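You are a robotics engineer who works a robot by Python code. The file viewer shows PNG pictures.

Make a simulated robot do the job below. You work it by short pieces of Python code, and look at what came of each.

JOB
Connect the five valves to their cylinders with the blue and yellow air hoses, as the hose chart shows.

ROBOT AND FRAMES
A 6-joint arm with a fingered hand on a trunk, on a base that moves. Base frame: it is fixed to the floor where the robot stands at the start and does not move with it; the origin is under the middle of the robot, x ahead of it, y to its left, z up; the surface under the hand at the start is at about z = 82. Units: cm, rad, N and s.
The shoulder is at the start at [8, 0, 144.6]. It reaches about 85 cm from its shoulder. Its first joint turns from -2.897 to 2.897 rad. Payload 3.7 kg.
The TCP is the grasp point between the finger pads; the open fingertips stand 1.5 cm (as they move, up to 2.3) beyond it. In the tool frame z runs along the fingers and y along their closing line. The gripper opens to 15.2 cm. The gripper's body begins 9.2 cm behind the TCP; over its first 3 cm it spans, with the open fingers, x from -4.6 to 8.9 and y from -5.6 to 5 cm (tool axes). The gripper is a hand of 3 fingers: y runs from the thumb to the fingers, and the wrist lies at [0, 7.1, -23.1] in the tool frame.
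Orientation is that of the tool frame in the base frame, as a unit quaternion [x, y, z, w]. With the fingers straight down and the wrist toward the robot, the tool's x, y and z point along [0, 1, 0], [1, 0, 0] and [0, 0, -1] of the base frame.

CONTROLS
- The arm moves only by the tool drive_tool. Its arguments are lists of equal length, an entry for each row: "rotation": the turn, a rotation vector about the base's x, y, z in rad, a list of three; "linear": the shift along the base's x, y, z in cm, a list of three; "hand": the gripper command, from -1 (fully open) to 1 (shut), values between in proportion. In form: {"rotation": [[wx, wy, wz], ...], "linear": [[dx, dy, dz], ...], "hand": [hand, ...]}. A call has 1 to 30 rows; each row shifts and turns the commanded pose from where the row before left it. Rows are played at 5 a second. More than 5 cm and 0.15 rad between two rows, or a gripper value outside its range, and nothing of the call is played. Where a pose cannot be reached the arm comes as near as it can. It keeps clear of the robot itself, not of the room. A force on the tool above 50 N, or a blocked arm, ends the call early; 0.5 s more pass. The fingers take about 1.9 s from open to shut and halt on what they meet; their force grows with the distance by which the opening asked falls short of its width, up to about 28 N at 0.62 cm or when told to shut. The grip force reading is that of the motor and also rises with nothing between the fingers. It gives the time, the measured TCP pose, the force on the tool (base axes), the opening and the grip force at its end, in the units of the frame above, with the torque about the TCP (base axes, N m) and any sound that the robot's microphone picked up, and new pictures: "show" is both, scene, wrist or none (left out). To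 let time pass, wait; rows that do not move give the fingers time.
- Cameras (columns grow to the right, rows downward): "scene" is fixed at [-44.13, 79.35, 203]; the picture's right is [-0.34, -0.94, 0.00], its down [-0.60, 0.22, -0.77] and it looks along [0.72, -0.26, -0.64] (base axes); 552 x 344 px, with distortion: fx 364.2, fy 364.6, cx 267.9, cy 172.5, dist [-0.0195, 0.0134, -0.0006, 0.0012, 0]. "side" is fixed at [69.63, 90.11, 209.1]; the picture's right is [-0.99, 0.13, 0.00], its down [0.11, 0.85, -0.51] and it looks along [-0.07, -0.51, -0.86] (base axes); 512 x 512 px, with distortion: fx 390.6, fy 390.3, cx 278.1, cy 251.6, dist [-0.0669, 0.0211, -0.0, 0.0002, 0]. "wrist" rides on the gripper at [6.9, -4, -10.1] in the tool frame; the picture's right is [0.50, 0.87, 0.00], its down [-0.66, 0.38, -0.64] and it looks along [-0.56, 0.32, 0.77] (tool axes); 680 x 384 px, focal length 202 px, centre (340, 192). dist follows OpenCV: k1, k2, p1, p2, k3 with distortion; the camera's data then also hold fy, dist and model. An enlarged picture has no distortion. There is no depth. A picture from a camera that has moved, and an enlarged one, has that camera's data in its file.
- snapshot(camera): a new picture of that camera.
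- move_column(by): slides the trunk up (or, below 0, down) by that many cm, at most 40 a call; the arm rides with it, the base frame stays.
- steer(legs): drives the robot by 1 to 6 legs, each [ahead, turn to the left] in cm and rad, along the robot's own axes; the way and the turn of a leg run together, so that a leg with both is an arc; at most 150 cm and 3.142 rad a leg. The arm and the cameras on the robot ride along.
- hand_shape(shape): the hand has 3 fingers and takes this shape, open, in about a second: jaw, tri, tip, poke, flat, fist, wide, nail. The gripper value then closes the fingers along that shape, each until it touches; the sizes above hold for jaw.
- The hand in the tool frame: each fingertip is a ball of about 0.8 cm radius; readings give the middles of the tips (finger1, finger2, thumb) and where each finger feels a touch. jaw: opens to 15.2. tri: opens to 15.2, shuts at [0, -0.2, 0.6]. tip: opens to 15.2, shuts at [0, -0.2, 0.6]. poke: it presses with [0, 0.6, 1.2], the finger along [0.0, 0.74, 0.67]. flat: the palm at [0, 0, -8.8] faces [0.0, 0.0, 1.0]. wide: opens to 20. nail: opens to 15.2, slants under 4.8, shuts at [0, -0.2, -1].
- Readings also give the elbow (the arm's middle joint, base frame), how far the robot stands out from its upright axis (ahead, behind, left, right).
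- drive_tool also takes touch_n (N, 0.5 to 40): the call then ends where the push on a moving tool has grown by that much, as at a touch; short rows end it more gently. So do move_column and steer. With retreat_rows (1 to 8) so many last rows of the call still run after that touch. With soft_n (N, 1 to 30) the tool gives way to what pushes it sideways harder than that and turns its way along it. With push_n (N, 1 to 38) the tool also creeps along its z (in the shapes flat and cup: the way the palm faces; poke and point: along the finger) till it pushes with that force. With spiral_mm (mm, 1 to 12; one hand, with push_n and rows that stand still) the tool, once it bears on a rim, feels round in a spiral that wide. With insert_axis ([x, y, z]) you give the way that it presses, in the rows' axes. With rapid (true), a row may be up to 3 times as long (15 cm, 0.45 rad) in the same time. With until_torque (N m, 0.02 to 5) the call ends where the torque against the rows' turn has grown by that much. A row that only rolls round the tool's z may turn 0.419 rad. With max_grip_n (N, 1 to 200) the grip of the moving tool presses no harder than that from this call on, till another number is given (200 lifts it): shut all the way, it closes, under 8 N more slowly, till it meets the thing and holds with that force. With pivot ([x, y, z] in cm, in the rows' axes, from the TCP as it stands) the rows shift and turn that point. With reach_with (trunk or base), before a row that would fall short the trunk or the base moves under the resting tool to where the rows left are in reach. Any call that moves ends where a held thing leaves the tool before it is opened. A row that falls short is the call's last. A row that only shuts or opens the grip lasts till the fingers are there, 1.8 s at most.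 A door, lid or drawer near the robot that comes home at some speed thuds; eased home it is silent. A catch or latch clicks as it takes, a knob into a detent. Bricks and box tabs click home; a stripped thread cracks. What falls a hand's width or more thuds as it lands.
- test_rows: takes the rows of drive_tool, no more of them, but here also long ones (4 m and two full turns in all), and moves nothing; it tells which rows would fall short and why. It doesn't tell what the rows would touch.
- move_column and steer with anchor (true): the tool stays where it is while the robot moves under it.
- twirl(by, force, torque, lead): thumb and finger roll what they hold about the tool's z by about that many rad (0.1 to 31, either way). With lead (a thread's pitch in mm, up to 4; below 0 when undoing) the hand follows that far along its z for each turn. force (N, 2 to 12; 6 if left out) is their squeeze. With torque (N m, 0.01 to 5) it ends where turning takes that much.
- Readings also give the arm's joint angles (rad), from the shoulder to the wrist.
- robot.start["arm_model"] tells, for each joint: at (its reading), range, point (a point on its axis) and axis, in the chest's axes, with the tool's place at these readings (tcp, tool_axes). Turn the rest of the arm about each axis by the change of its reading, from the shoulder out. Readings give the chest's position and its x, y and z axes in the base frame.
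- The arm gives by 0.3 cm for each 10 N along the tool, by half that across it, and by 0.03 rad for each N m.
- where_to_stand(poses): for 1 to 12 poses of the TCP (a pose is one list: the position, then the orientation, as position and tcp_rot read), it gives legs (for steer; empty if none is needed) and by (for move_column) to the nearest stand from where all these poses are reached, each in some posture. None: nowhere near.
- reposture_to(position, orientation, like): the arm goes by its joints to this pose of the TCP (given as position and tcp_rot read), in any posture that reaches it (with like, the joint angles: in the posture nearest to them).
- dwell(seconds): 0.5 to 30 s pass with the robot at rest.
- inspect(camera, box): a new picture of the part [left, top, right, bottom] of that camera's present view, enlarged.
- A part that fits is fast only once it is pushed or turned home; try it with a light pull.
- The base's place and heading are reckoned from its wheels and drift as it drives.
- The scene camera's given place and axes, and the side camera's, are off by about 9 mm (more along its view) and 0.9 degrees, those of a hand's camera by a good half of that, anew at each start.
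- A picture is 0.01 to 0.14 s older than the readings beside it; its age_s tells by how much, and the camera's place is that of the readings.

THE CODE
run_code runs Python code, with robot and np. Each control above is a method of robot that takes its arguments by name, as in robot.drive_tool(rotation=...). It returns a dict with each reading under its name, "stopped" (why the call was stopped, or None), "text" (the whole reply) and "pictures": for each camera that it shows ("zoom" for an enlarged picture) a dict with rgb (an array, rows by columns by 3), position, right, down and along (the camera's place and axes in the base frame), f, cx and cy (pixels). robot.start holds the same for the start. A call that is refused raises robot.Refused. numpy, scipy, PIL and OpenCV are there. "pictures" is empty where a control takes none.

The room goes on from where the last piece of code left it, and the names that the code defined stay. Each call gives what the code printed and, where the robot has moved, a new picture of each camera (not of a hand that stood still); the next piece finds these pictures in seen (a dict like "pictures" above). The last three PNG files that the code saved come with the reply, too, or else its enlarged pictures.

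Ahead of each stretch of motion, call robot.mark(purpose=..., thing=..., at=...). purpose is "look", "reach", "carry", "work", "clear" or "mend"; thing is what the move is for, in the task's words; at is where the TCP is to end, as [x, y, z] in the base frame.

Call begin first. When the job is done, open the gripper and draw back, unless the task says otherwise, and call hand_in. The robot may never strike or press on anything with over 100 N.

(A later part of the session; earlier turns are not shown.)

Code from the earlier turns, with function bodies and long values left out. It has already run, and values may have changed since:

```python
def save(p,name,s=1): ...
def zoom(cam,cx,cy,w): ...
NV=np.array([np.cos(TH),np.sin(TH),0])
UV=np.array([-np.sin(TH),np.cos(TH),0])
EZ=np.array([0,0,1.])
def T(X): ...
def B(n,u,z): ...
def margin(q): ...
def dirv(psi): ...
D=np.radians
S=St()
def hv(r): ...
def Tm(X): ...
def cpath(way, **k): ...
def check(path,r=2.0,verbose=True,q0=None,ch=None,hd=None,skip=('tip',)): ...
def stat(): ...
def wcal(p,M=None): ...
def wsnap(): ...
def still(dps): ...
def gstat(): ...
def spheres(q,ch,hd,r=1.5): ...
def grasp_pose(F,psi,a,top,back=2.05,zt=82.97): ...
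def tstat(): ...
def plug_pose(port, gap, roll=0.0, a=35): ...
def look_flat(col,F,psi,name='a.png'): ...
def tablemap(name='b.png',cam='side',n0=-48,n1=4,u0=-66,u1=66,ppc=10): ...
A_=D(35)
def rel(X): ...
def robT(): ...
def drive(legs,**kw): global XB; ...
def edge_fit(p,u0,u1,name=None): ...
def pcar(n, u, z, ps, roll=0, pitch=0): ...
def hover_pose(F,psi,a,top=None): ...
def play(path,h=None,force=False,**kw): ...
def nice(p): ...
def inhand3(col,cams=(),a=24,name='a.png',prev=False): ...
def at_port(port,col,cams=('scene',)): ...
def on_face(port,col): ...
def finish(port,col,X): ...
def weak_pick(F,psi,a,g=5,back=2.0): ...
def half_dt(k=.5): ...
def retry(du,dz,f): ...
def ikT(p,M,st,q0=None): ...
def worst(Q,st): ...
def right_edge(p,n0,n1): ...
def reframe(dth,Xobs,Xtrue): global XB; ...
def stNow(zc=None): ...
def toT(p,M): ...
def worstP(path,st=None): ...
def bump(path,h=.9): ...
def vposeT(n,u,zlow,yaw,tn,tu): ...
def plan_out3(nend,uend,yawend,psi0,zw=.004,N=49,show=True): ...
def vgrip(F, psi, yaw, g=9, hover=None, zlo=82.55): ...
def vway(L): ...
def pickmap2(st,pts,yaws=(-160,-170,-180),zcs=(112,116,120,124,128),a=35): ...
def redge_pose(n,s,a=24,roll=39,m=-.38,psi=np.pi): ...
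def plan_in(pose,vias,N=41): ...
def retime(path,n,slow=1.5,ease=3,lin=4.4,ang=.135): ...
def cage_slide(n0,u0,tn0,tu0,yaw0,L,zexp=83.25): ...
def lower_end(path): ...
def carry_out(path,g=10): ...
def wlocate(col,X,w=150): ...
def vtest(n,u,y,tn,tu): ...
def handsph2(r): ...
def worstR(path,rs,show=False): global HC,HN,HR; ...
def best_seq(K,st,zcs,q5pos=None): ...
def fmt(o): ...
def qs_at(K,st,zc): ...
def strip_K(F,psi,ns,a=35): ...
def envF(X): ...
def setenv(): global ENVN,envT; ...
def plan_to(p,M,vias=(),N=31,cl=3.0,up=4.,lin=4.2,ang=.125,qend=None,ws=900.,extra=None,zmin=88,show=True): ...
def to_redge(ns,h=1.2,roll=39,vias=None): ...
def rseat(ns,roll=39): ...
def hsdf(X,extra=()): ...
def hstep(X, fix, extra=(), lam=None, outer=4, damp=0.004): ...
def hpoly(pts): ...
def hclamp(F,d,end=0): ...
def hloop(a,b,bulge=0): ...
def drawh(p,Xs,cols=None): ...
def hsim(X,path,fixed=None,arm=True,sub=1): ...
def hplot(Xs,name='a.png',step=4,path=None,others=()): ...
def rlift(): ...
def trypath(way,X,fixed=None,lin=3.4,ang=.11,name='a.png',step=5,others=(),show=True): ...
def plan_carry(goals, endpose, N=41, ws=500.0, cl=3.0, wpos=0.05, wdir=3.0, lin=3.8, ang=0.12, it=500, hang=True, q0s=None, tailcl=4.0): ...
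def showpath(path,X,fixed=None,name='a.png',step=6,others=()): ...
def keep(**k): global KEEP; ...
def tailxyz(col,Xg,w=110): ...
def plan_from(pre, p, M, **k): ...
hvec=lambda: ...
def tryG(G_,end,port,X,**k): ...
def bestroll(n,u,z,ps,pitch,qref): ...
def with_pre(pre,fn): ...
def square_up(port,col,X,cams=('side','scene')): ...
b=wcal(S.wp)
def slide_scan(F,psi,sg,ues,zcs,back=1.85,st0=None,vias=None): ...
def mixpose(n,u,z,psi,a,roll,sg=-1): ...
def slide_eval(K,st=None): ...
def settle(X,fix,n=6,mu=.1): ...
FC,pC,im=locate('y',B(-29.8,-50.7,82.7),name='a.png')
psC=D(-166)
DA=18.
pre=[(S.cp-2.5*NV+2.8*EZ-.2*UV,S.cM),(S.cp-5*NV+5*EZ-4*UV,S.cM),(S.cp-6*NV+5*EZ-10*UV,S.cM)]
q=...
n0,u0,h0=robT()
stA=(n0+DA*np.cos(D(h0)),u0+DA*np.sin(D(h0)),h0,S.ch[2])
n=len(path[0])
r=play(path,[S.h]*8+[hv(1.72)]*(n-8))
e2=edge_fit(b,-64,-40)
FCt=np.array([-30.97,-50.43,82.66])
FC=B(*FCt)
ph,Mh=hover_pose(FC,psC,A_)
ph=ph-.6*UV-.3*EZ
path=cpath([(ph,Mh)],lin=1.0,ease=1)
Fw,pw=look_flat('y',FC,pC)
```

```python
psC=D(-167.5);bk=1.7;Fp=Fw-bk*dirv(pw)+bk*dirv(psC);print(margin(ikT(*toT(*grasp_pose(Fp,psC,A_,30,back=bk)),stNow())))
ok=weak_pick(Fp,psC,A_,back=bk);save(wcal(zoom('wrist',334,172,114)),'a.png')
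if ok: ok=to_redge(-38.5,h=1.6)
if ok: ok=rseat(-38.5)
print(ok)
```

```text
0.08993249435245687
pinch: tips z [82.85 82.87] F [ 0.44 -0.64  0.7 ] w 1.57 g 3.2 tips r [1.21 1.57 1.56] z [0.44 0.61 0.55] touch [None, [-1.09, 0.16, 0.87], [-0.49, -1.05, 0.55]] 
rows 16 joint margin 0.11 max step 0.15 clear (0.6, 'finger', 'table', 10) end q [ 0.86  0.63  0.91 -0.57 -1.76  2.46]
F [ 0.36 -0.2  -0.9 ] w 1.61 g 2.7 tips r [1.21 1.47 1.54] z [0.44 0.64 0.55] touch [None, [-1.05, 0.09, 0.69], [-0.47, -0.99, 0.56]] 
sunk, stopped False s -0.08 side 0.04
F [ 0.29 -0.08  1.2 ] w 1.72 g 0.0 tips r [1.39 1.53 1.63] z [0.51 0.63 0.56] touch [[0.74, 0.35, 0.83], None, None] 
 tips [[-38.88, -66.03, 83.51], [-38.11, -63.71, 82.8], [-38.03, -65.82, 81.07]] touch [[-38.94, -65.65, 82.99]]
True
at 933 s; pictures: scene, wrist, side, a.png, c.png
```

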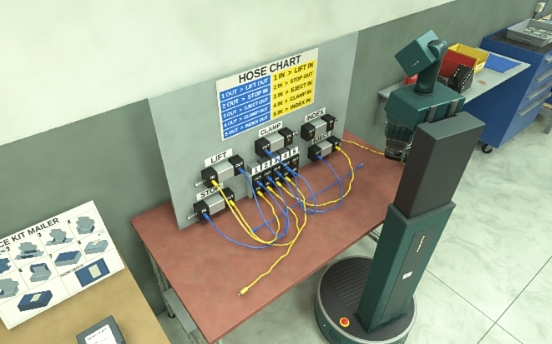

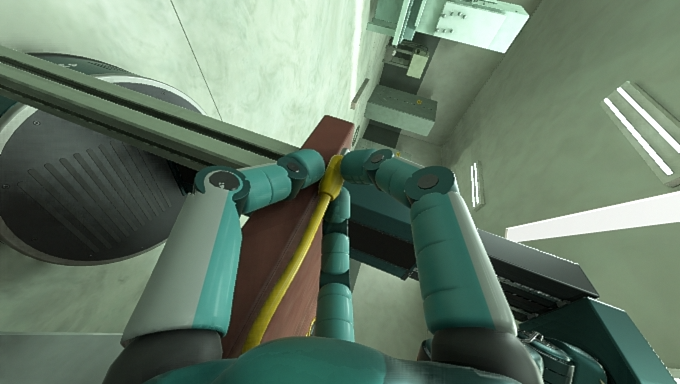

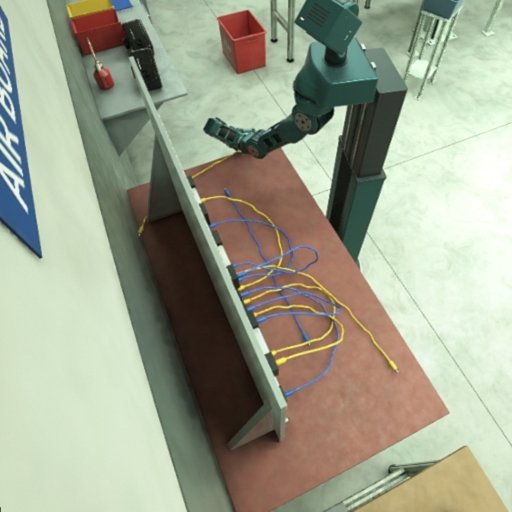

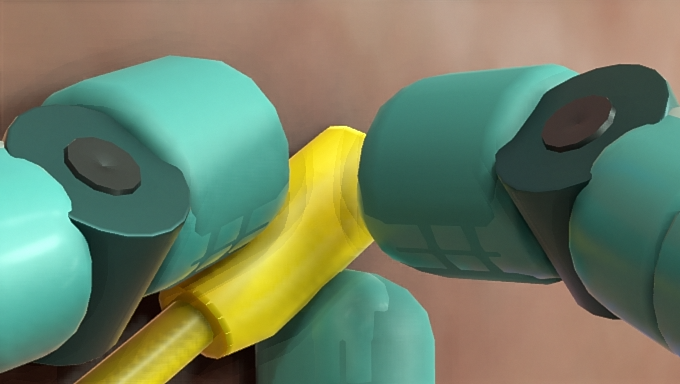

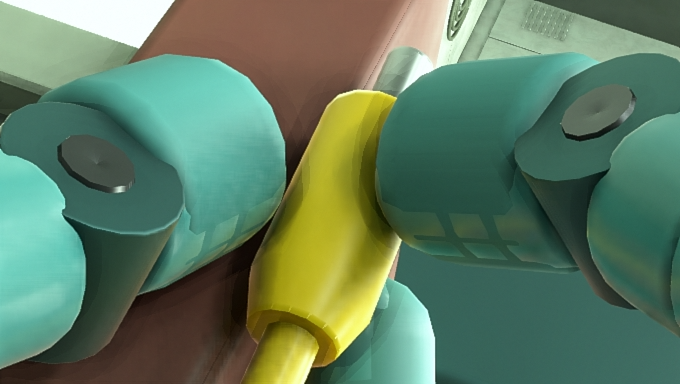

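```python
play(still([.05*S.up-.04*UV]*2+[0*EZ]*2),hv(1.0),max_grip_n=16);tstat();t=S.r.get('touch');assert t and all(v is not None for v in t)
inhand3('y',cams=());print(S.Ft,S.dt)
HC,HR,HN=handsph2(1.3);S.thing='yellow hose'
way=rlift()+[(S.cp+.9*S.up+5*EZ-1.0*NV,S.cM)];path=cpath(way,lin=1.5,ang=.1,ease=2);o=check(path,1.3);assert o[0]>.03
robot.mark(purpose='carry',thing=S.thing+' to '+nice('5I'),at=plug_pose('5I',2.2,0,24)[0].tolist())
r=play(path);gstat();t=S.r.get('touch');assert t and all(v is not None for v in t)
r=drive([[-19.,0]]);gstat();print(r.get('heard'));tablemap('c.png')
```

```text
F [0.05 0.92 0.2 ] w 1.32 g 13.5 tips r [1.28 1.28 1.31] z [0.51 0.51 0.55] touch [[0.72, 0.42, 0.67], [-0.73, 0.35, 0.43], [-0.09, -0.71, 0.42]] 
 tips [[-38.89, -66.16, 83.46], [-38.07, -64.15, 82.75], [-38.14, -65.89, 81.4]] touch [[-38.85, -65.82, 83.13], [-38.1, -64.62, 82.71], [-38.11, -65.6, 81.95]]
in hand: moved [-0. -0.  0.] turned 0.2 beta 21.2 inl [41] | yaw -179.3 pitch -4.5 tip [-41.25 -65.35  82.  ] offs []
 lower tips behind F 1.89 top 1.21 dist [1.53, 1.26, 1.03] side 3.6
[ 0.39 -0.09  2.17] [0.34 0.12 0.93]
rows 6 joint margin 0.10 max step 0.08 clear (1.2, 'palm', 'table', 0) end q [ 0.87  0.58  1.15 -0.6  -1.91  2.34]
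F [ 0.49  0.28 -0.4 ] w 1.31 g 15.9 tips r [1.28 1.28 1.31] z [0.51 0.51 0.55] touch [[0.52, 0.41, 0.64], [-0.72, 0.27, 0.49], [-0.09, -0.72, 0.43]] 
robot [-66.8 -19.9 -13.9]
F [ 0.29 -0.81  0.  ] w 1.35 g 15.9 tips r [1.28 1.28 1.31] z [0.42 0.51 0.55] touch [[0.61, 0.31, 0.56], [-0.68, 0.26, 0.46], [-0.07, -0.68, 0.5]] 
None
at 940 s; pictures: scene, wrist, side, a.png, c.png
```

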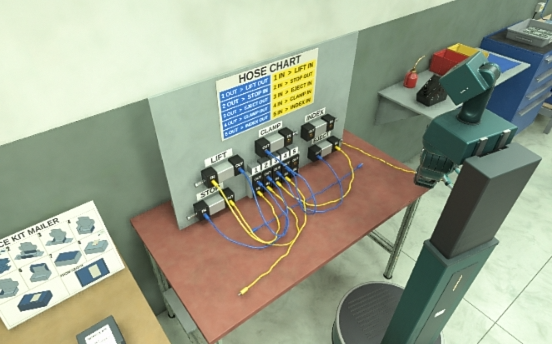

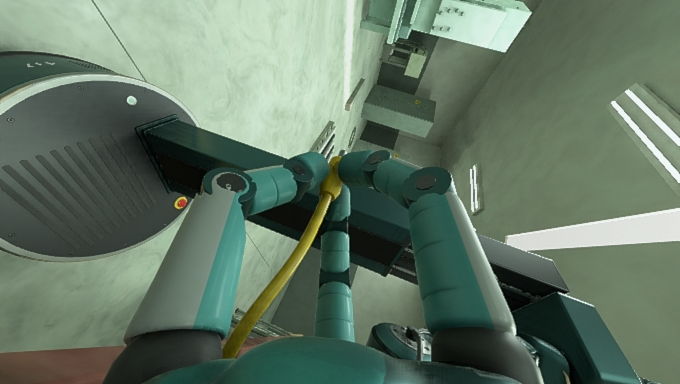

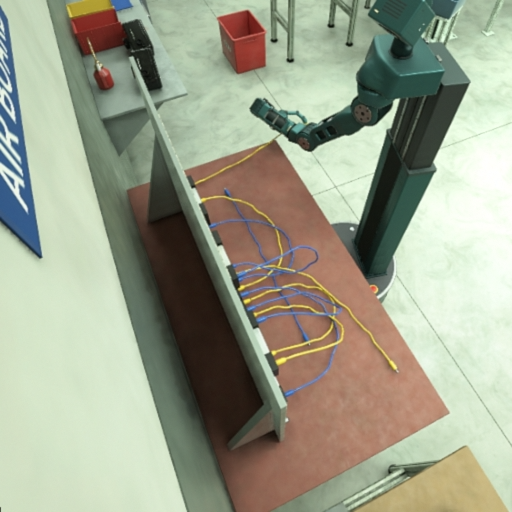

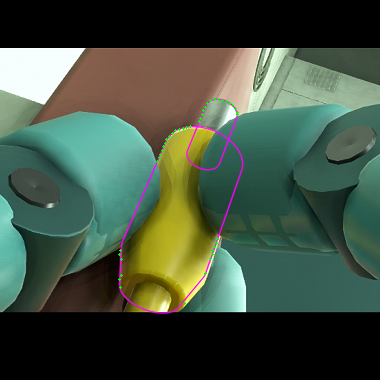

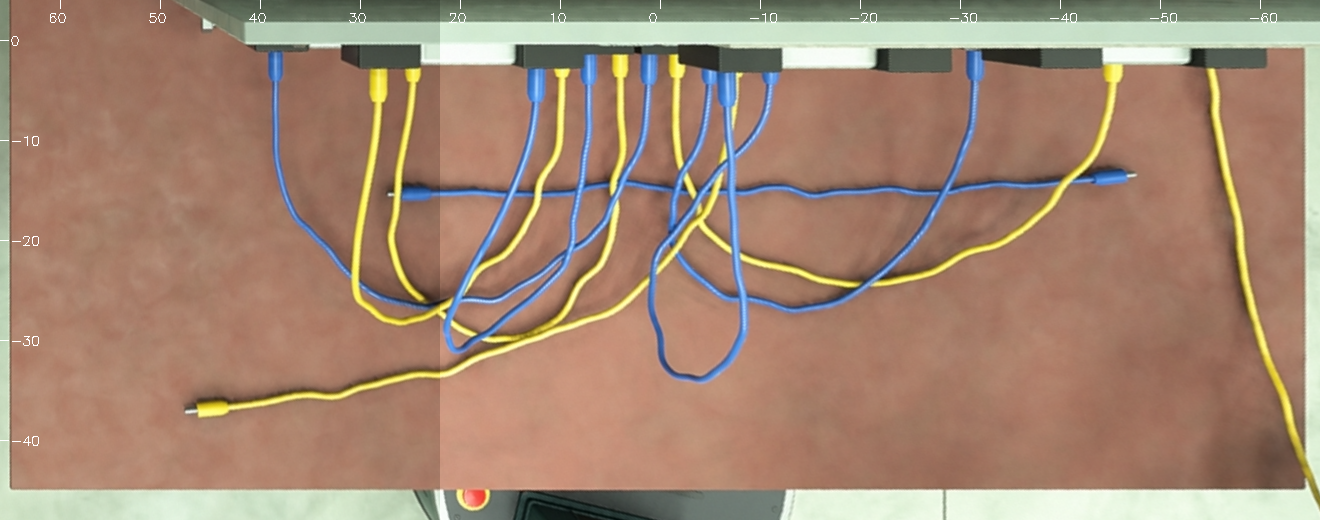

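```python
half_dt(.3);S.Ft=S.Ft+[.1,.1,0]
F0=T(S.p+S.M@S.Ft);XB_=hpoly([F0,F0+[9,-.3,-1.5],[-28,-59,82.4],[-3,-55,82.3],[6,-53,82.3],[12,-51,82.3]]);XB_=hsim(XB_,still([0*EZ]*2),arm=False)[0][-1];print(F0,XB_[-1])
keep(portR=([-12,-41,70],[0,-24,90.5]),valv=([-15,2,70],[0,16,94]),loopL=([-32,1,70],[0,40,92]),loopR=([-27,-41,70],[0,0,83]),clo=([-20,4,70],[0,10,107]),clo2=([-31,1,70],[0,14,99]))
pv=pcar(-8.5,-12.2,88.2,3,0,0)
for zt,nt,ut in((148,-48,-63),(151,-46,-63),(153,-43,-64)):
    G6=[(-58,-64,108,-168,30,-20),(-54,-65,131,-145,10,-40),(nt,ut,zt,-115,-20,-52),(nt+8,-54,zt-2,-88,-30,-55),(-26,-38,135,-62,-25,-48),(-19,-25,115,-35,-10,-30),(-14,-16,98,-10,0,-9)]
    path,pathE=tryG(G6,pv,'5I',XB_)
    if zt==151: pk=(path,pathE)
Xs=showpath(pk[1],XB_,step=5)
LI=hloop('5I','INDEX_IN',0);pg=grasp_pose(B(-13.5,-46.3,82.66),D(-87),A_,30);C,Rr,N=spheres(ikT(*toT(*pg),stNow()),S.ch,S.hd,1.6);dd=np.linalg.norm(Tm(C)[:,None]-LI[None],axis=2).min(1)-Rr;print([(N[i],round(dd[i],1)) for i in np.argsort(dd)[:6]],LI[::3].round(0).tolist())
```

```text
[-59.5  -61.57  87.86] [ 11.57 -51.53  82.68]
((3.02, 42, 'cam/clo2'), 'margin 0.10 elbow 1.16', 48) (6.7, 'roll') [([-18.0, -57.0, 83.0], -43, -36), ([-27.0, -66.0, 83.0], -77, -36), ([-18.0, -57.0, 83.0], -57, -34)]
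((3.04, 44, 'cam/clo2'), 'margin 0.10 elbow 1.16', 49) (6.7, 'roll') [([-21.0, -58.0, 83.0], -49, -37), ([-30.0, -66.0, 83.0], -81, -36), ([-21.0, -57.0, 83.0], -61, -34)]
((3.07, 45, 'cam/clo2'), 'margin 0.10 elbow 1.16', 50) (6.7, 'roll') [([-23.0, -59.0, 83.0], -53, -37), ([-32.0, -65.0, 83.0], -84, -37), ([-21.0, -57.0, 83.0], -62, -34)]
0 [-60. -62.  88.] h180 e-3 [ 0.87  0.58  1.16 -0.63 -1.9   2.33] m 0.10 s 0.03 (5.84, 'palm/table') (8.2, 'roll') tail [ 11. -52.  83.]
5 [-59. -64. 103.] h-170 e16 [ 0.75  0.54  1.5  -1.1  -1.9   2.  ] m 0.11 s 0.10 (9.0, 'tip/table') (8.6, 'roll') tail [  7. -53.  83.]
10 [-56. -65. 122.] h-157 e32 [ 0.66  0.64  1.79 -1.4  -1.83  1.4 ] m 0.18 s 0.13 (9.0, 'tip/table') (9.1, 'roll') tail [ -3. -54.  83.]
15 [-52. -65. 139.] h-137 e45 [ 0.58  0.86  1.96 -1.51 -1.66  0.78] m 0.35 s 0.12 (9.0, 'tip/table') (8.7, 'roll') tail [-15. -56.  83.]
20 [-42. -58. 150.] h-103 e55 [ 0.29  0.95  2.14 -1.56 -1.46  0.27] m 0.43 s 0.09 (9.0, 'tip/table') (7.7, 'roll') tail [-23. -57.  83.]
25 [-31. -46. 143.] h-77 e53 [-0.2   0.71  2.32 -1.64 -1.49  0.28] m 0.25 s 0.10 (9.0, 'tip/table') (7.5, 'roll') tail [-23. -57.  83.]
30 [-24. -34. 130.] h-56 e46 [-0.61  0.41  2.36 -1.55 -1.63  0.6 ] m 0.20 s 0.08 (9.0, 'tip/table') (7.9, 'roll') tail [-23. -57.  83.]
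35 [-19. -26. 115.] h-33 e32 [-0.84  0.11  2.38 -1.14 -1.65  0.94] m 0.19 s 0.11 (8.61, 'upper/table') (7.5, 'roll') tail [-23. -57.  83.]
40 [-14. -19. 102.] h-12 e14 [-0.74 -0.06  2.36 -0.47 -1.47  1.  ] m 0.20 s 0.15 (4.74, 'cam/clo2') (7.4, 'roll') tail [-23. -57.  83.]
45 [ -9. -13.  91.] h1 e2 [-0.43 -0.06  2.1   0.34 -1.21  0.81] m 0.47 s 0.16 (3.27, 'cam/clo2') (8.2, 'roll') tail [-21. -58.  83.]
50 [ -5. -12.  87.] h3 e0 [-0.35  0.05  1.84  0.59 -1.1   0.71] m 0.72 s 0.07 (2.44, 'finger/loopR') (7.3, 'roll') tail [-21. -58.  83.]
53 [ -0. -11.  86.] h3 e0 [-0.35  0.19  1.61  0.61 -1.02  0.66] m 0.96 s 0.08 (0.39, 'tip/blocks') (6.6, 'roll') tail [-21. -58.  83.]
((0.39, 53, 'tip/blocks'), 'margin 0.10 elbow 1.16', 54) (6.6, 'roll') every row is in reach
[('roll', np.float64(0.7)), ('palm', np.float64(0.9)), ('wrist', np.float64(4.3)), ('fore', np.float64(4.5)), ('finger', np.float64(4.5)), ('finger', np.float64(4.9))] [[0.0, -11.0, 86.0], [-9.0, -11.0, 85.0], [-17.0, -13.0, 83.0], [-23.0, -19.0, 82.0], [-26.0, -27.0, 84.0], [-23.0, -33.0, 89.0], [-17.0, -35.0, 96.0], [-11.0, -34.0, 102.0], [-3.0, -34.0, 105.0]]
at 944 s; pictures: scene, wrist, side, a.png
```

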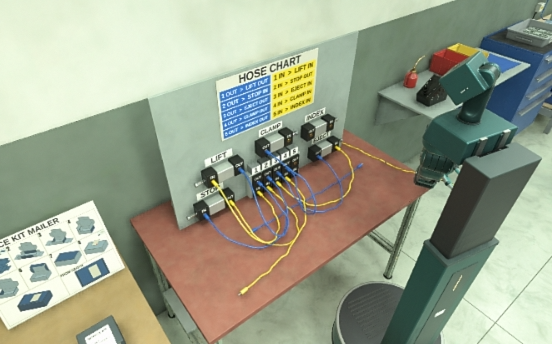

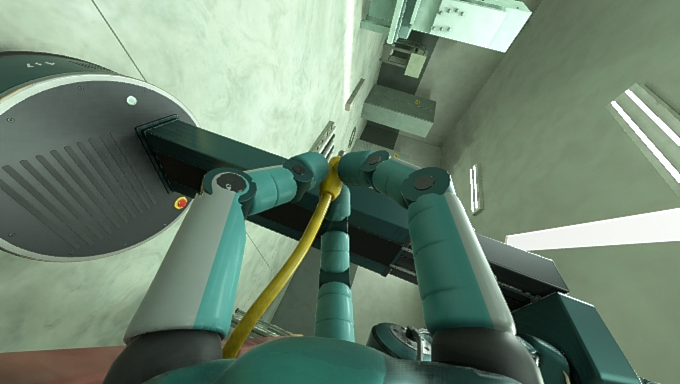

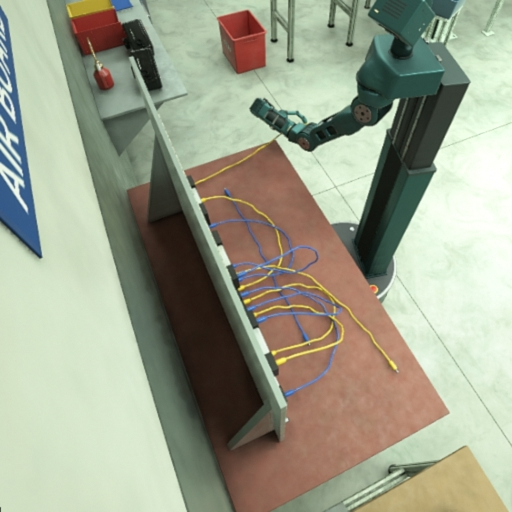

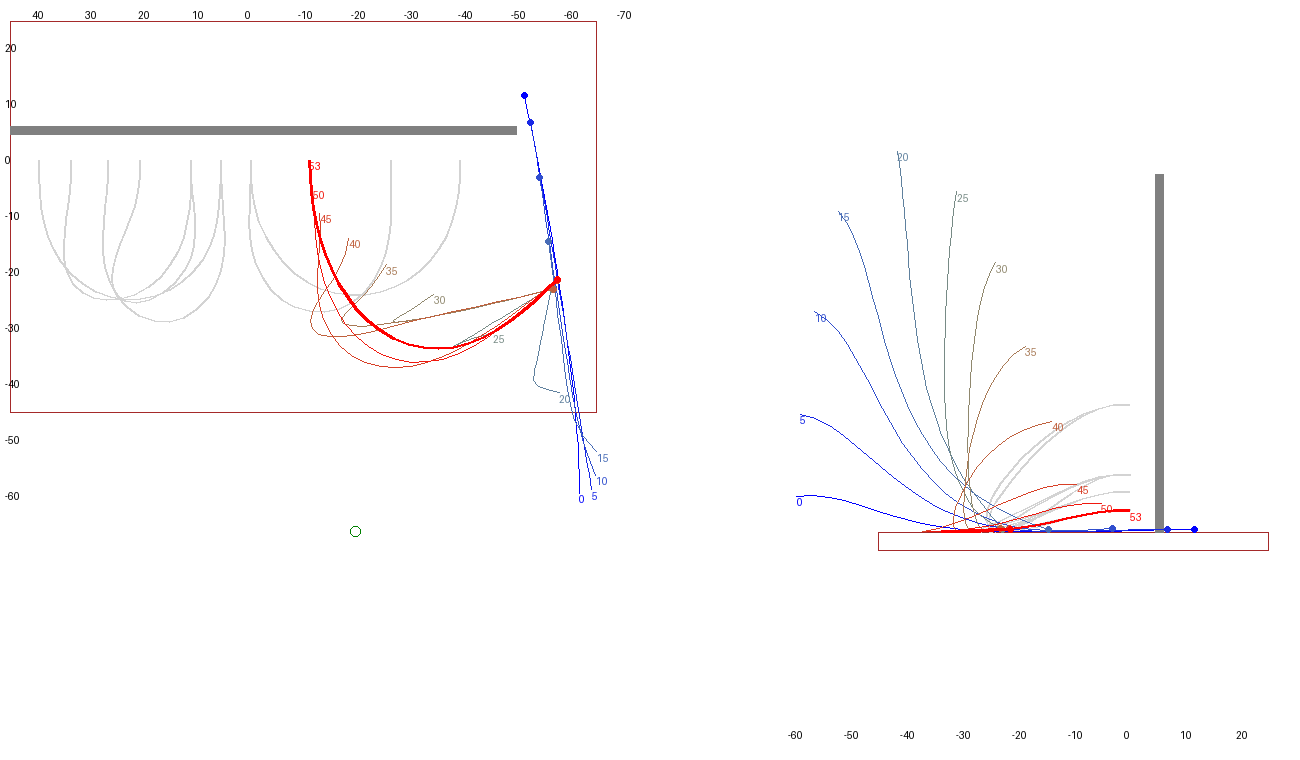

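```python
print(len(pk),[type(x) for x in pk], len(path))
print(T(S.cp), S.h, S.top)
```

```text
2 [<class 'tuple'>, <class 'tuple'>] 2
[-57.34 -61.76  88.38] 0.9473684210526316 30
at 944 s; pictures: none, as the robot has not moved
```

```python
print(len(path[0]),len(pk[0][0]),len(pk[1][0]))
Xs=showpath(path,XB_,name='a.png',step=5)
check(path,1.3)
tablemap('c.png')
```

```text
50 49 54
0 [-60. -62.  88.] h180 e-3 [ 0.87  0.58  1.16 -0.63 -1.9   2.33] m 0.10 s 0.03 (5.84, 'palm/table') (8.2, 'roll') tail [ 11. -52.  83.]
5 [-59. -64. 103.] h-170 e16 [ 0.75  0.54  1.5  -1.1  -1.9   2.  ] m 0.11 s 0.10 (9.0, 'tip/table') (8.6, 'roll') tail [  7. -53.  83.]
10 [-56. -65. 122.] h-157 e32 [ 0.66  0.64  1.78 -1.41 -1.83  1.41] m 0.18 s 0.12 (9.0, 'tip/table') (9.1, 'roll') tail [ -3. -54.  83.]
15 [-52. -66. 139.] h-139 e44 [ 0.57  0.88  1.91 -1.51 -1.67  0.84] m 0.33 s 0.10 (9.0, 'tip/table') (8.8, 'roll') tail [-14. -56.  83.]
20 [-41. -61. 152.] h-107 e54 [ 0.34  1.05  2.   -1.52 -1.48  0.35] m 0.52 s 0.08 (9.0, 'tip/table') (8.0, 'roll') tail [-25. -57.  83.]
25 [-31. -48. 146.] h-82 e54 [-0.12  0.83  2.23 -1.62 -1.48  0.28] m 0.33 s 0.09 (9.0, 'tip/table') (7.5, 'roll') tail [-25. -57.  83.]
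30 [-25. -37. 133.] h-61 e48 [-0.54  0.48  2.35 -1.58 -1.61  0.53] m 0.21 s 0.08 (9.0, 'tip/table') (7.9, 'roll') tail [-25. -57.  83.]
35 [-20. -27. 118.] h-38 e35 [-0.82  0.16  2.37 -1.25 -1.66  0.89] m 0.19 s 0.10 (8.27, 'upper/table') (7.7, 'roll') tail [-25. -57.  83.]
40 [-15. -20. 105.] h-16 e18 [-0.78 -0.04  2.38 -0.62 -1.51  1.01] m 0.19 s 0.14 (6.12, 'cam/clo2') (7.4, 'roll') tail [-25. -57.  83.]
45 [-10. -14.  93.] h-1 e3 [-0.48 -0.07  2.17  0.18 -1.26  0.86] m 0.39 s 0.16 (3.07, 'cam/clo2') (8.5, 'roll') tail [-23. -59.  83.]
49 [ -8. -12.  88.] h3 e0 [-0.35 -0.05  1.98  0.58 -1.14  0.74] m 0.58 s 0.04 (3.33, 'finger/loopR') (7.7, 'roll') tail [-23. -59.  83.]
((3.07, 45, 'cam/clo2'), 'margin 0.10 elbow 1.16', 50) (7.4, 'roll') every row is in reach
rows 50 joint margin 0.10 max step 0.17 clear (4.4, 'finger', 'table', 49) end q [-0.35 -0.05  1.98  0.58 -1.14  0.74]
at 948 s; pictures: scene, wrist, side, a.png, c.png
```

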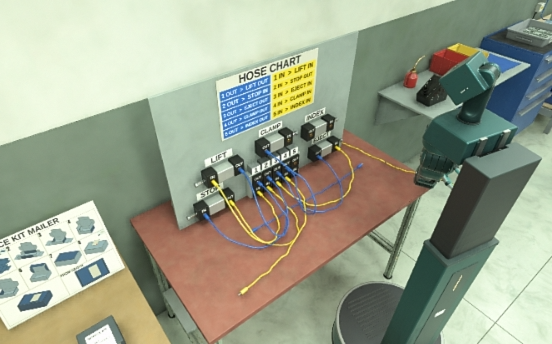

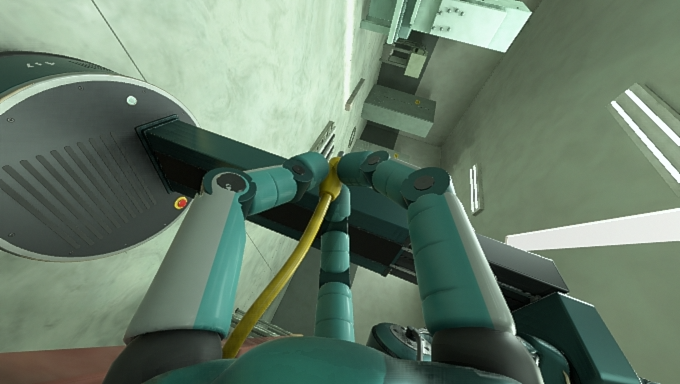

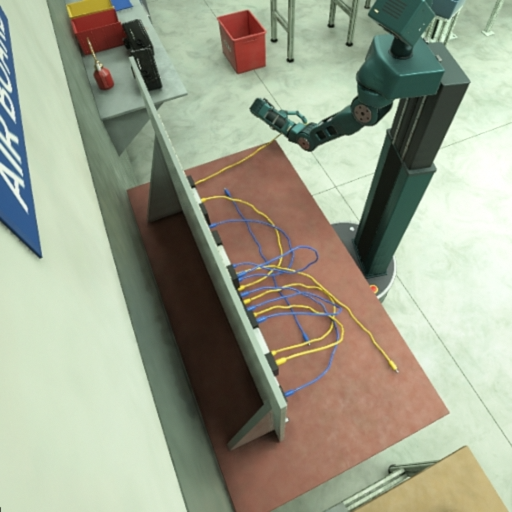

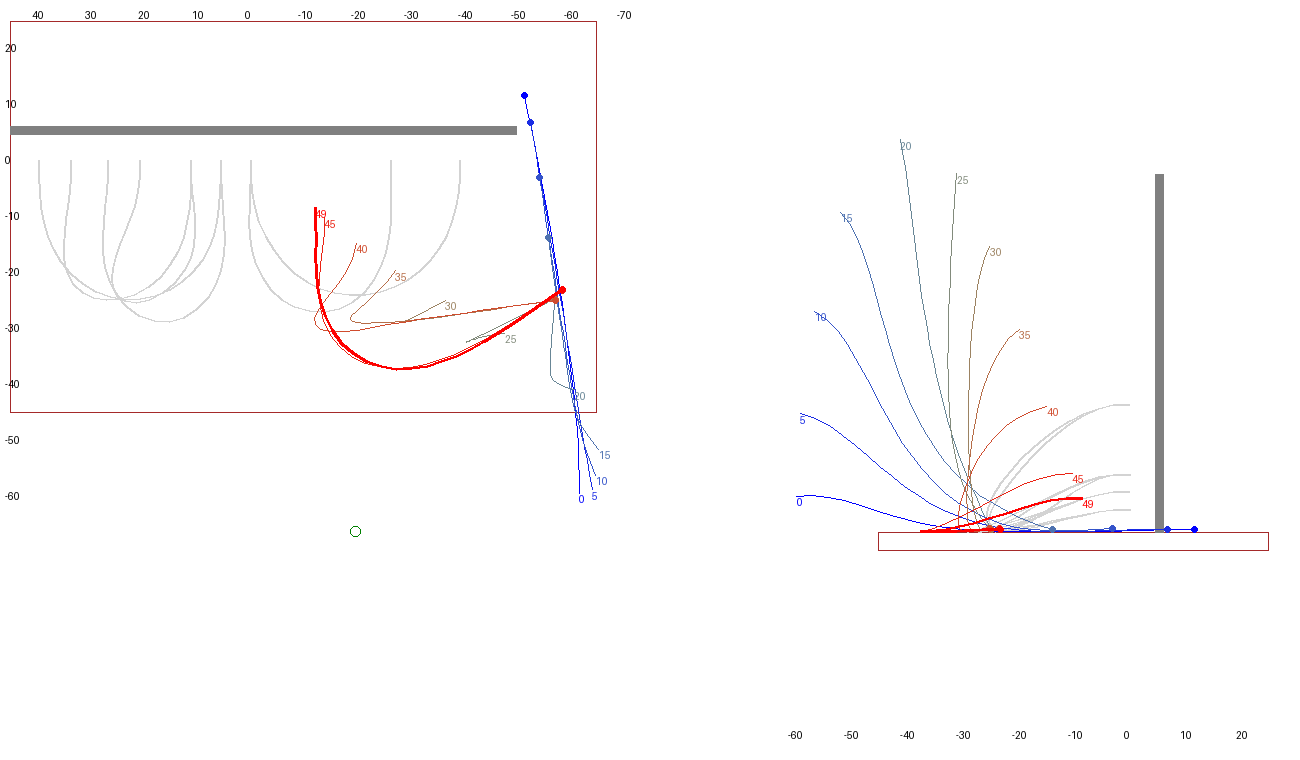

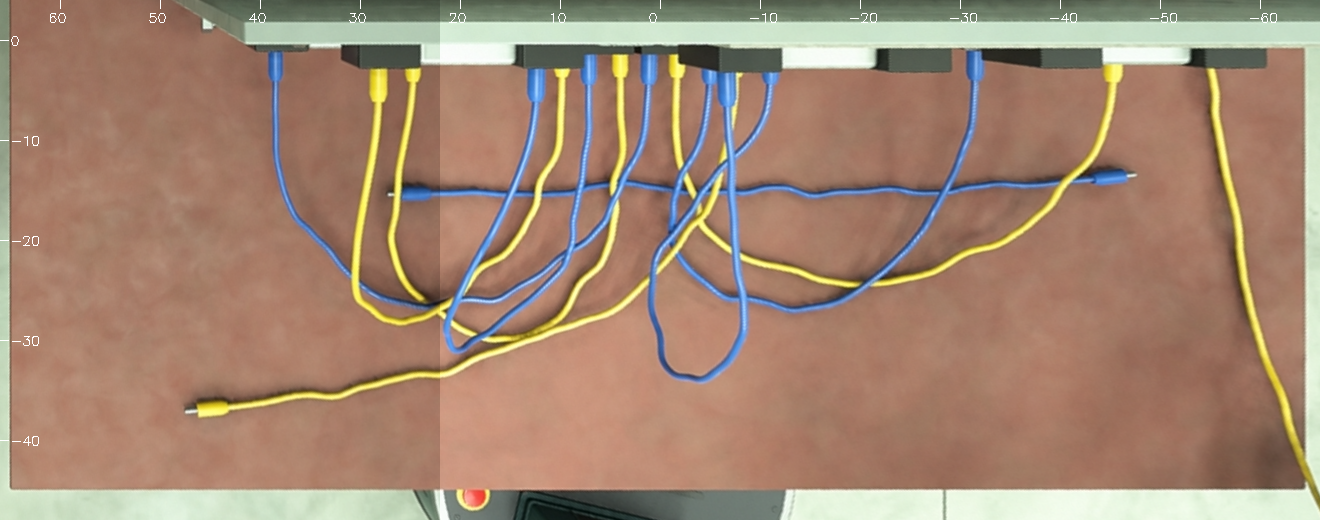

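```python
robot.mark(purpose='carry',thing='yellow hose to 5 IN',at=path[0][-1].tolist())
r=play(path);gstat()
X=at_port('5I','y',cams=('side','scene'))
tablemap('c.png')
```

```text
F [-0.08 -1.02  0.5 ] w 1.33 g 16.0 tips r [1.28 1.28 1.17] z [0.37 0.51 0.53] touch [[0.5, 0.28, 0.52], [-0.68, 0.31, 0.52], [-0.06, -0.81, 0.57]] 
ports [('5I', [0.58, -0.22, -0.14])]
5I seen [  0.1  -11.25  85.86] model [  0.   -11.24  85.97] e 0.71 n 151
in hand: moved [-0.3  -0.03 -0.18] turned 8.9 beta 11.5 inl [22, 62, 30] | yaw 0.7 pitch -8.8 tip [ -8.04 -11.99  87.96] offs [array([-0.06,  0.07, -0.03]), array([-0.06,  0.02, -0.06])]
 lower tips behind F 1.60 top 1.37 dist [1.45, 1.24, 1.04] side 0.3
rel [ 8.09  0.76 -2.08]
at 968 s; pictures: scene, wrist, side, a.png, b.png, c.png
```

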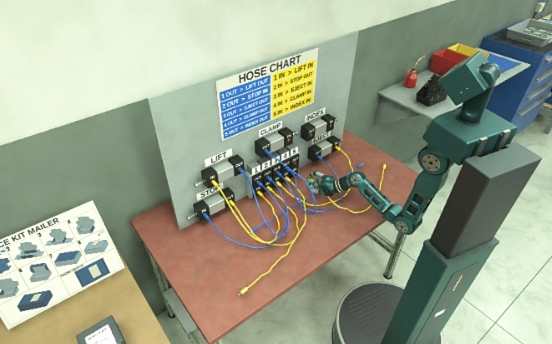

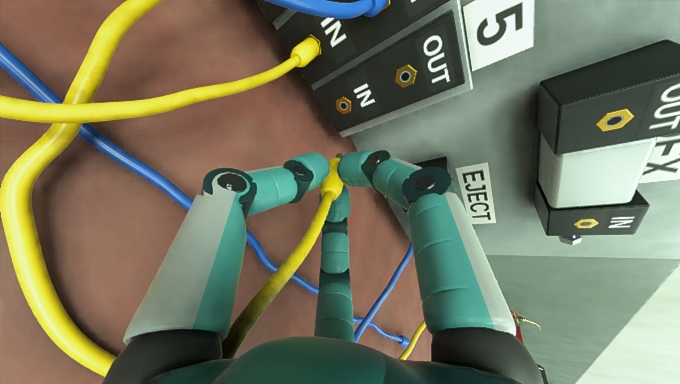

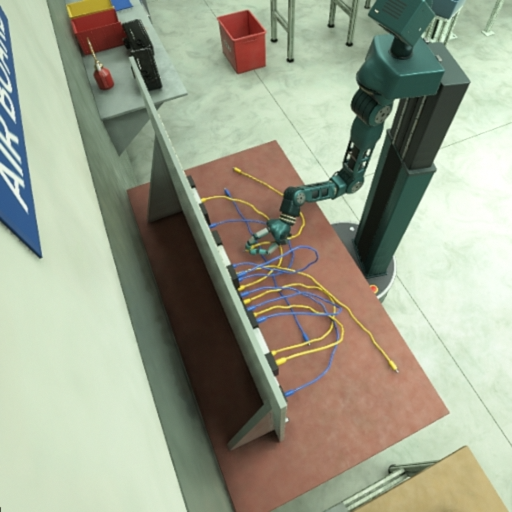

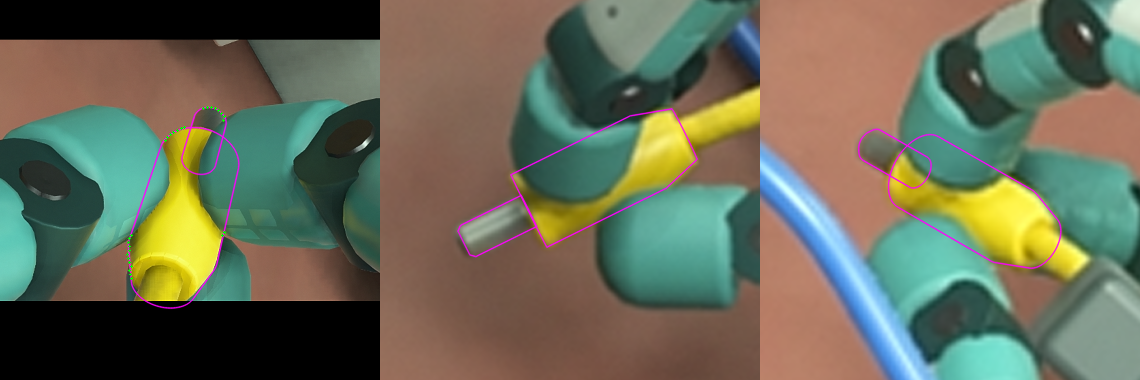

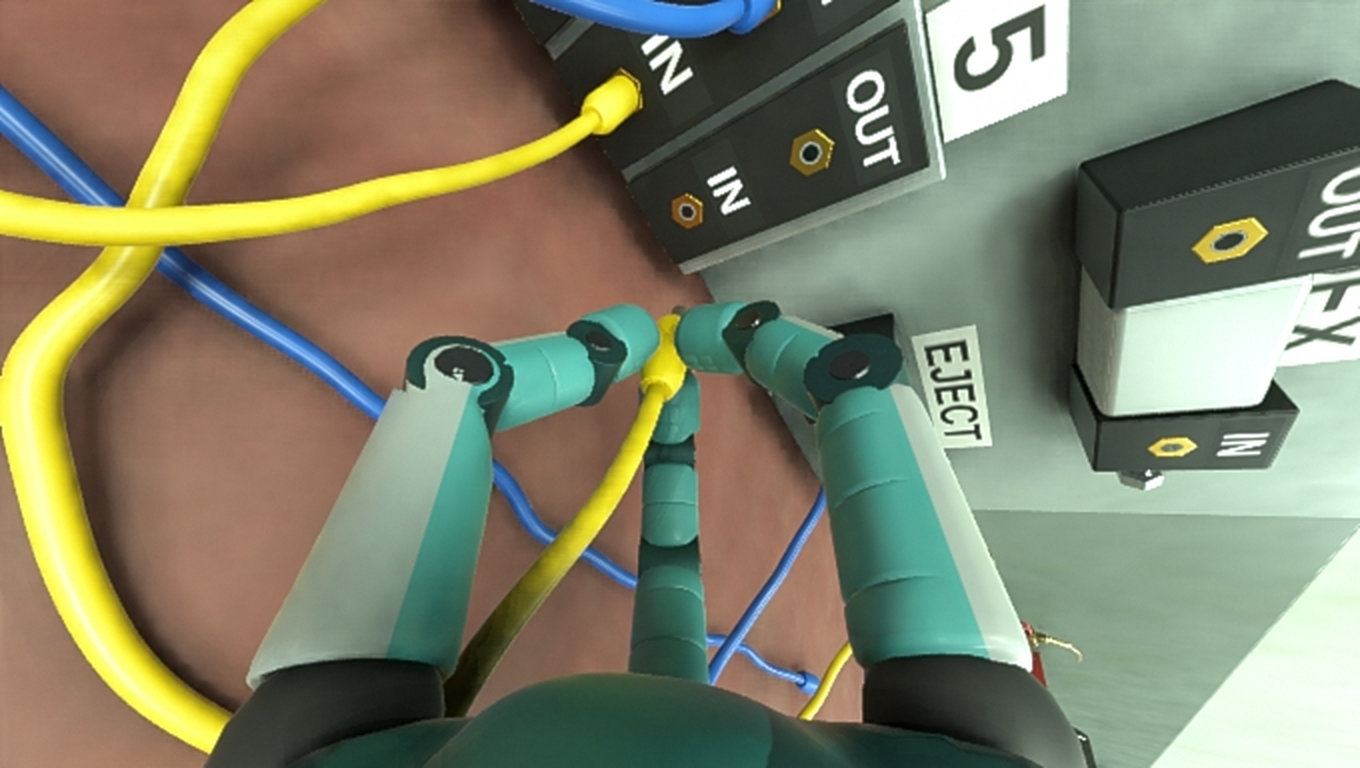

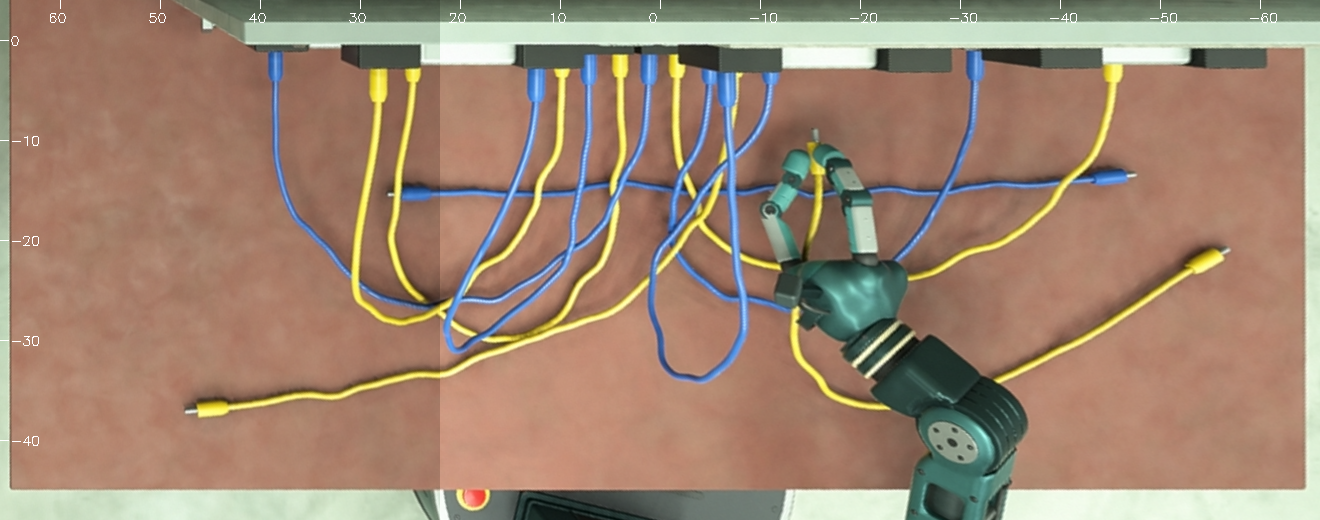

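```python
X=square_up('5I','y',X)
```

```text
rows 7 joint margin 0.62 max step 0.08 clear (1.1, 'finger', 'table', 6) end q [-0.36  0.1   1.6   0.7  -0.81  0.47]
(1.1, 'finger', 'table') margin 1.07
5I seen [ -0.25 -11.38  86.01] model [  0.   -11.24  85.97] e 1.24 n 151
in hand: moved [-0.07  0.08 -0.22] turned 0.6 beta 11.3 inl [22, 33, 18] | yaw 0.9 pitch -0.4 tip [ -1.51 -11.19  85.75] offs [array([-0.12, -0.13,  0.07]), array([-0.17, -0.2 , -0.07])]
 lower tips behind F 1.38 top 1.16 dist [1.43, 1.15, 1.16] side 0.9
rel [ 1.39 -0.25  0.21] Ft moved [-0.07  0.08 -0.22]
F [-0.41  0.01 -0.8 ] w 1.38 g 15.7 tips r [1.28 1.28 1.17] z [0.37 0.51 0.53] touch [[0.49, 0.31, 0.54], [-0.68, 0.24, 0.47], [-0.2, -0.75, 0.38]]
at 975 s; pictures: scene, wrist, side, a.png, b.png
```

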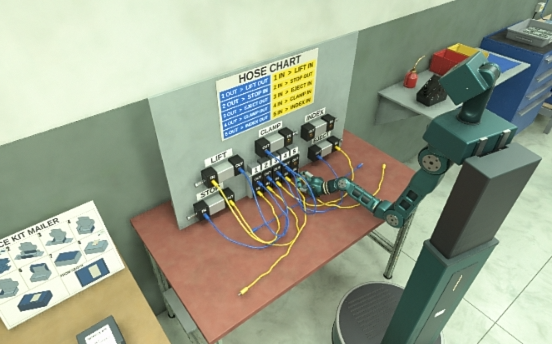

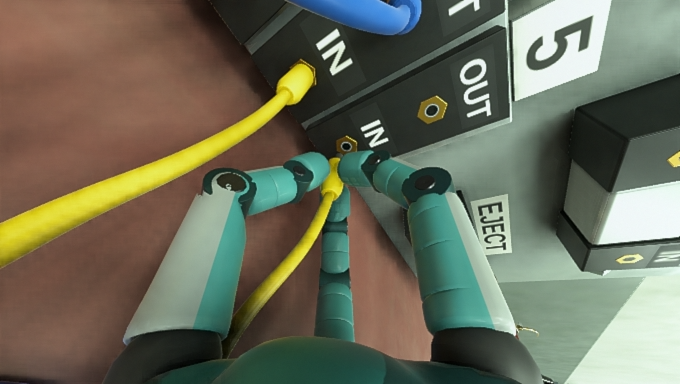

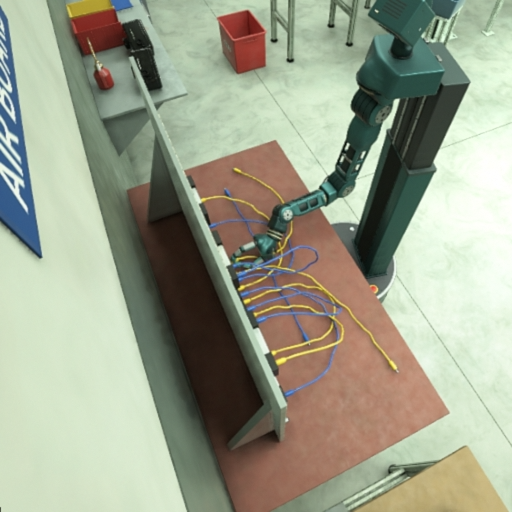

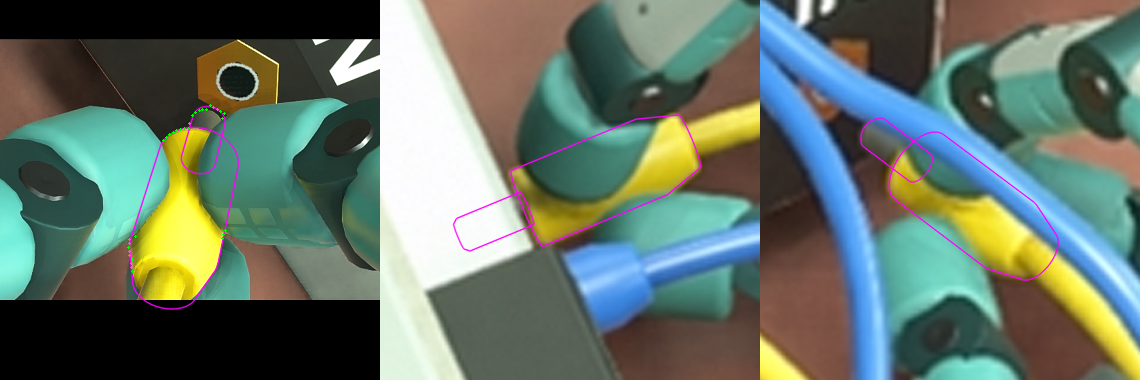

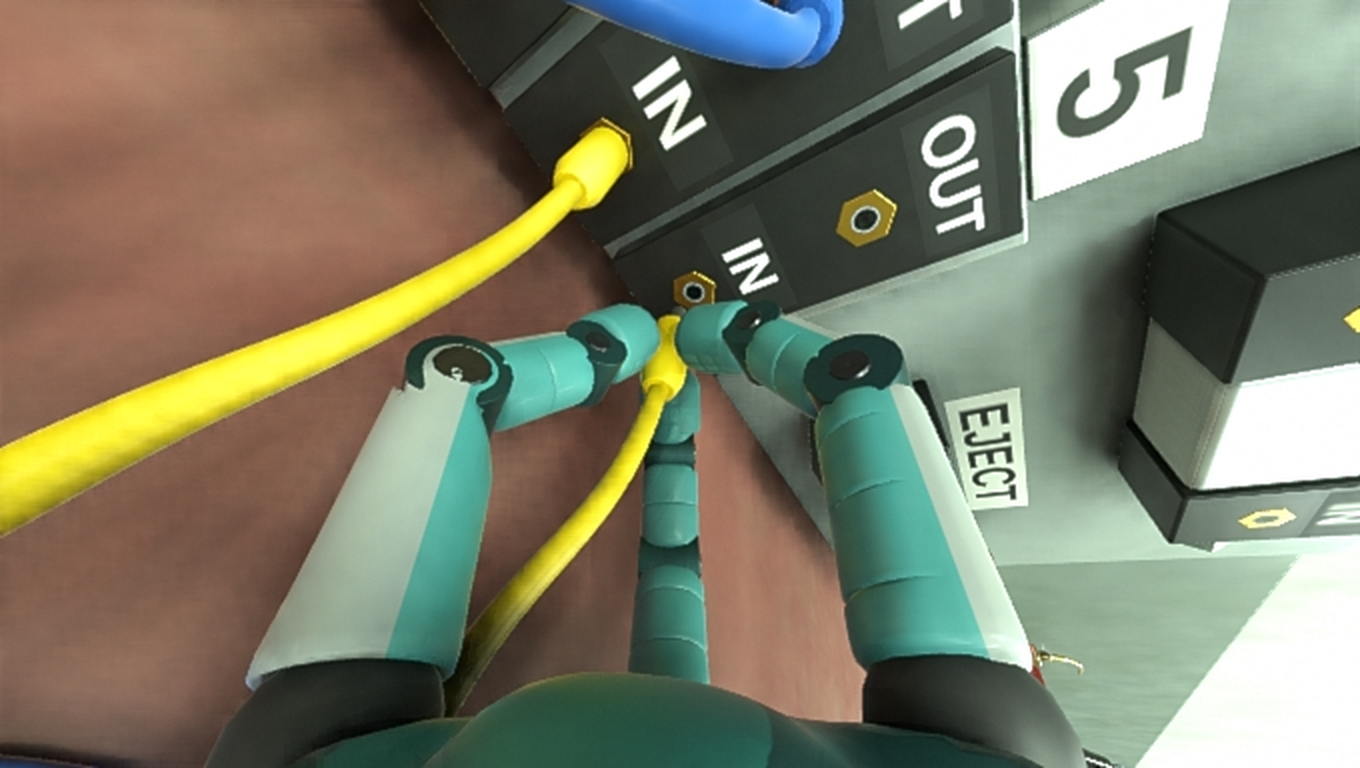

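```python
print(T(X),S.Ft,S.F0)
F1=S.Ft.copy()
for a in (0,.35,.6,1):
    S.Ft=F1-a*(F1-S.F0);print(a,rel(X))
S.Ft=F1
```

```text
[ -0.13 -11.44  85.96] [0.07 0.07 1.79] [ 0.15 -0.    2.  ]
0 [ 1.39 -0.25  0.21]
0.35 [ 1.31 -0.29  0.22]
0.6 [ 1.25 -0.31  0.22]
1 [ 1.17 -0.35  0.23]
at 975 s; pictures: none, as the robot has not moved
```

```python
S.Ft=S.Ft-.45*(S.Ft-S.F0); ok=finish('5I','y',X);print(ok)
```

```text
entered -0.18, stopped True F [-3.46 -0.48 -0.4 ] w 1.5 g 16.2 tips r [1.28 1.28 1.17] z [0.37 0.51 0.53] touch [[0.64, 0.28, 0.52], [-0.75, 0.26, 0.46], [-0.13, -0.69, 0.41]] 
5I seen [ -0.02 -11.22  86.01] model [  0.   -11.24  85.97] e 0.95 n 133
in hand: moved [0.13 0.05 0.09] turned 1.1 beta 11.1 inl [28] | yaw -1.2 pitch -0.3 tip [ -0.19 -11.49  85.84] offs []
 lower tips behind F 1.59 top 1.38 dist [1.31, 1.3, 1.11] side -0.2
offset on the face [-0.    0.37  0.26]
False
at 978 s; pictures: scene, wrist, side, a.png, b.png
```

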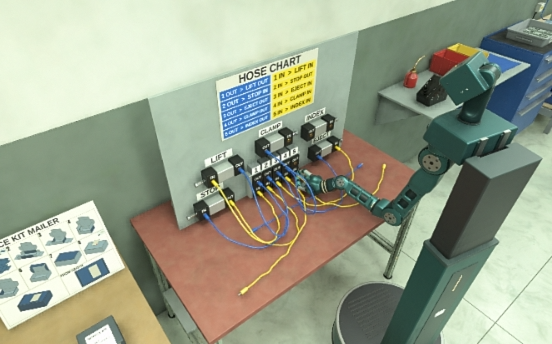

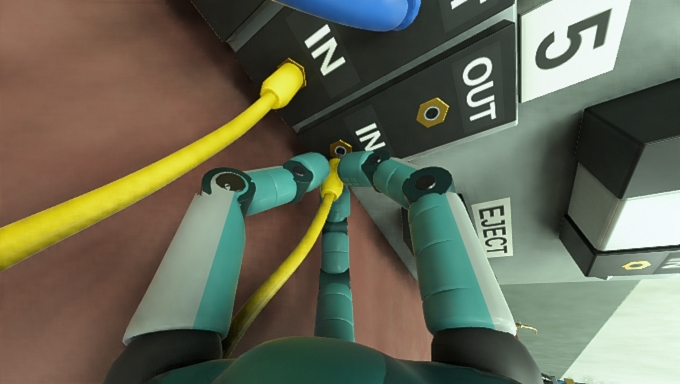

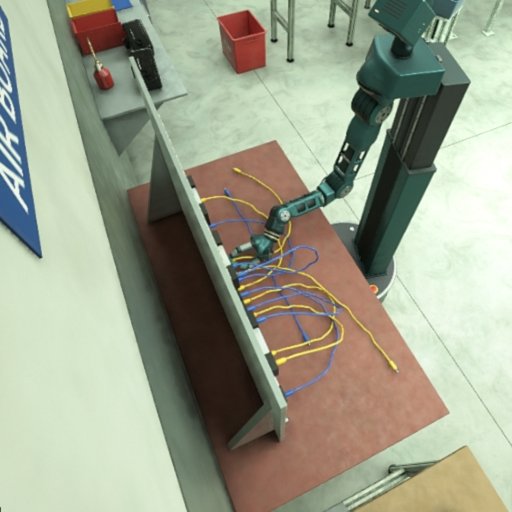

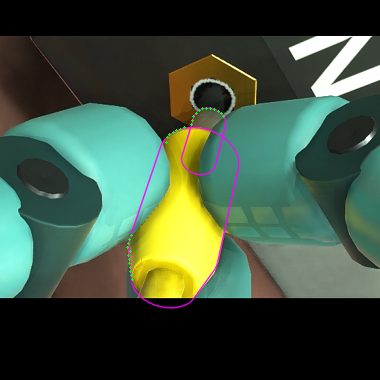

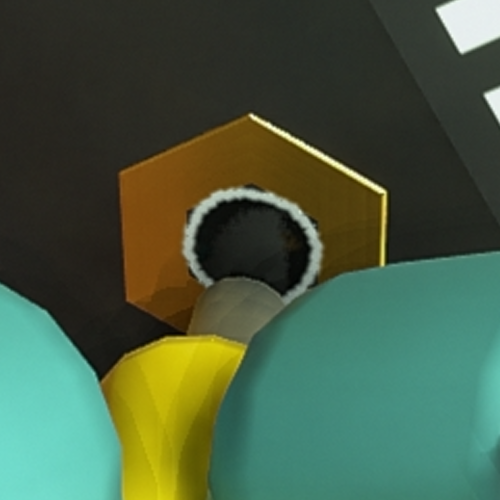

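```python
robot.mark(purpose='mend',thing='yellow hose into 5 IN',at=(S.cp+.35*UV+.23*EZ+1.2*NV).tolist())
dep=retry(.35,.23,3.5);print(dep)
X,e=on_face('5I','y')
```

```text
moved [0.21 0.31 0.41] F [-3.58  2.05  0.7 ] w 1.34 g 16.3 tips r [1.28 1.28 1.17] z [0.37 0.51 0.53] touch [[0.48, 0.31, 0.49], [-0.68, 0.29, 0.46], [-0.17, -0.66, 0.49]] 
0.2132381214599046
5I seen [ -0.06 -11.3   85.97] model [  0.   -11.24  85.97] e 0.64 n 93
in hand: moved [-0.16 -0.15 -0.09] turned 2.2 beta 9.1 inl [25] | yaw -0.2 pitch -2.1 tip [ -0.1  -11.1   86.03] offs []
 lower tips behind F 1.45 top 1.30 dist [1.46, 1.26, 1.03] side 0.7
offset on the face [-0.   -0.18 -0.04]
at 980 s; pictures: scene, wrist, side, a.png, b.png
```

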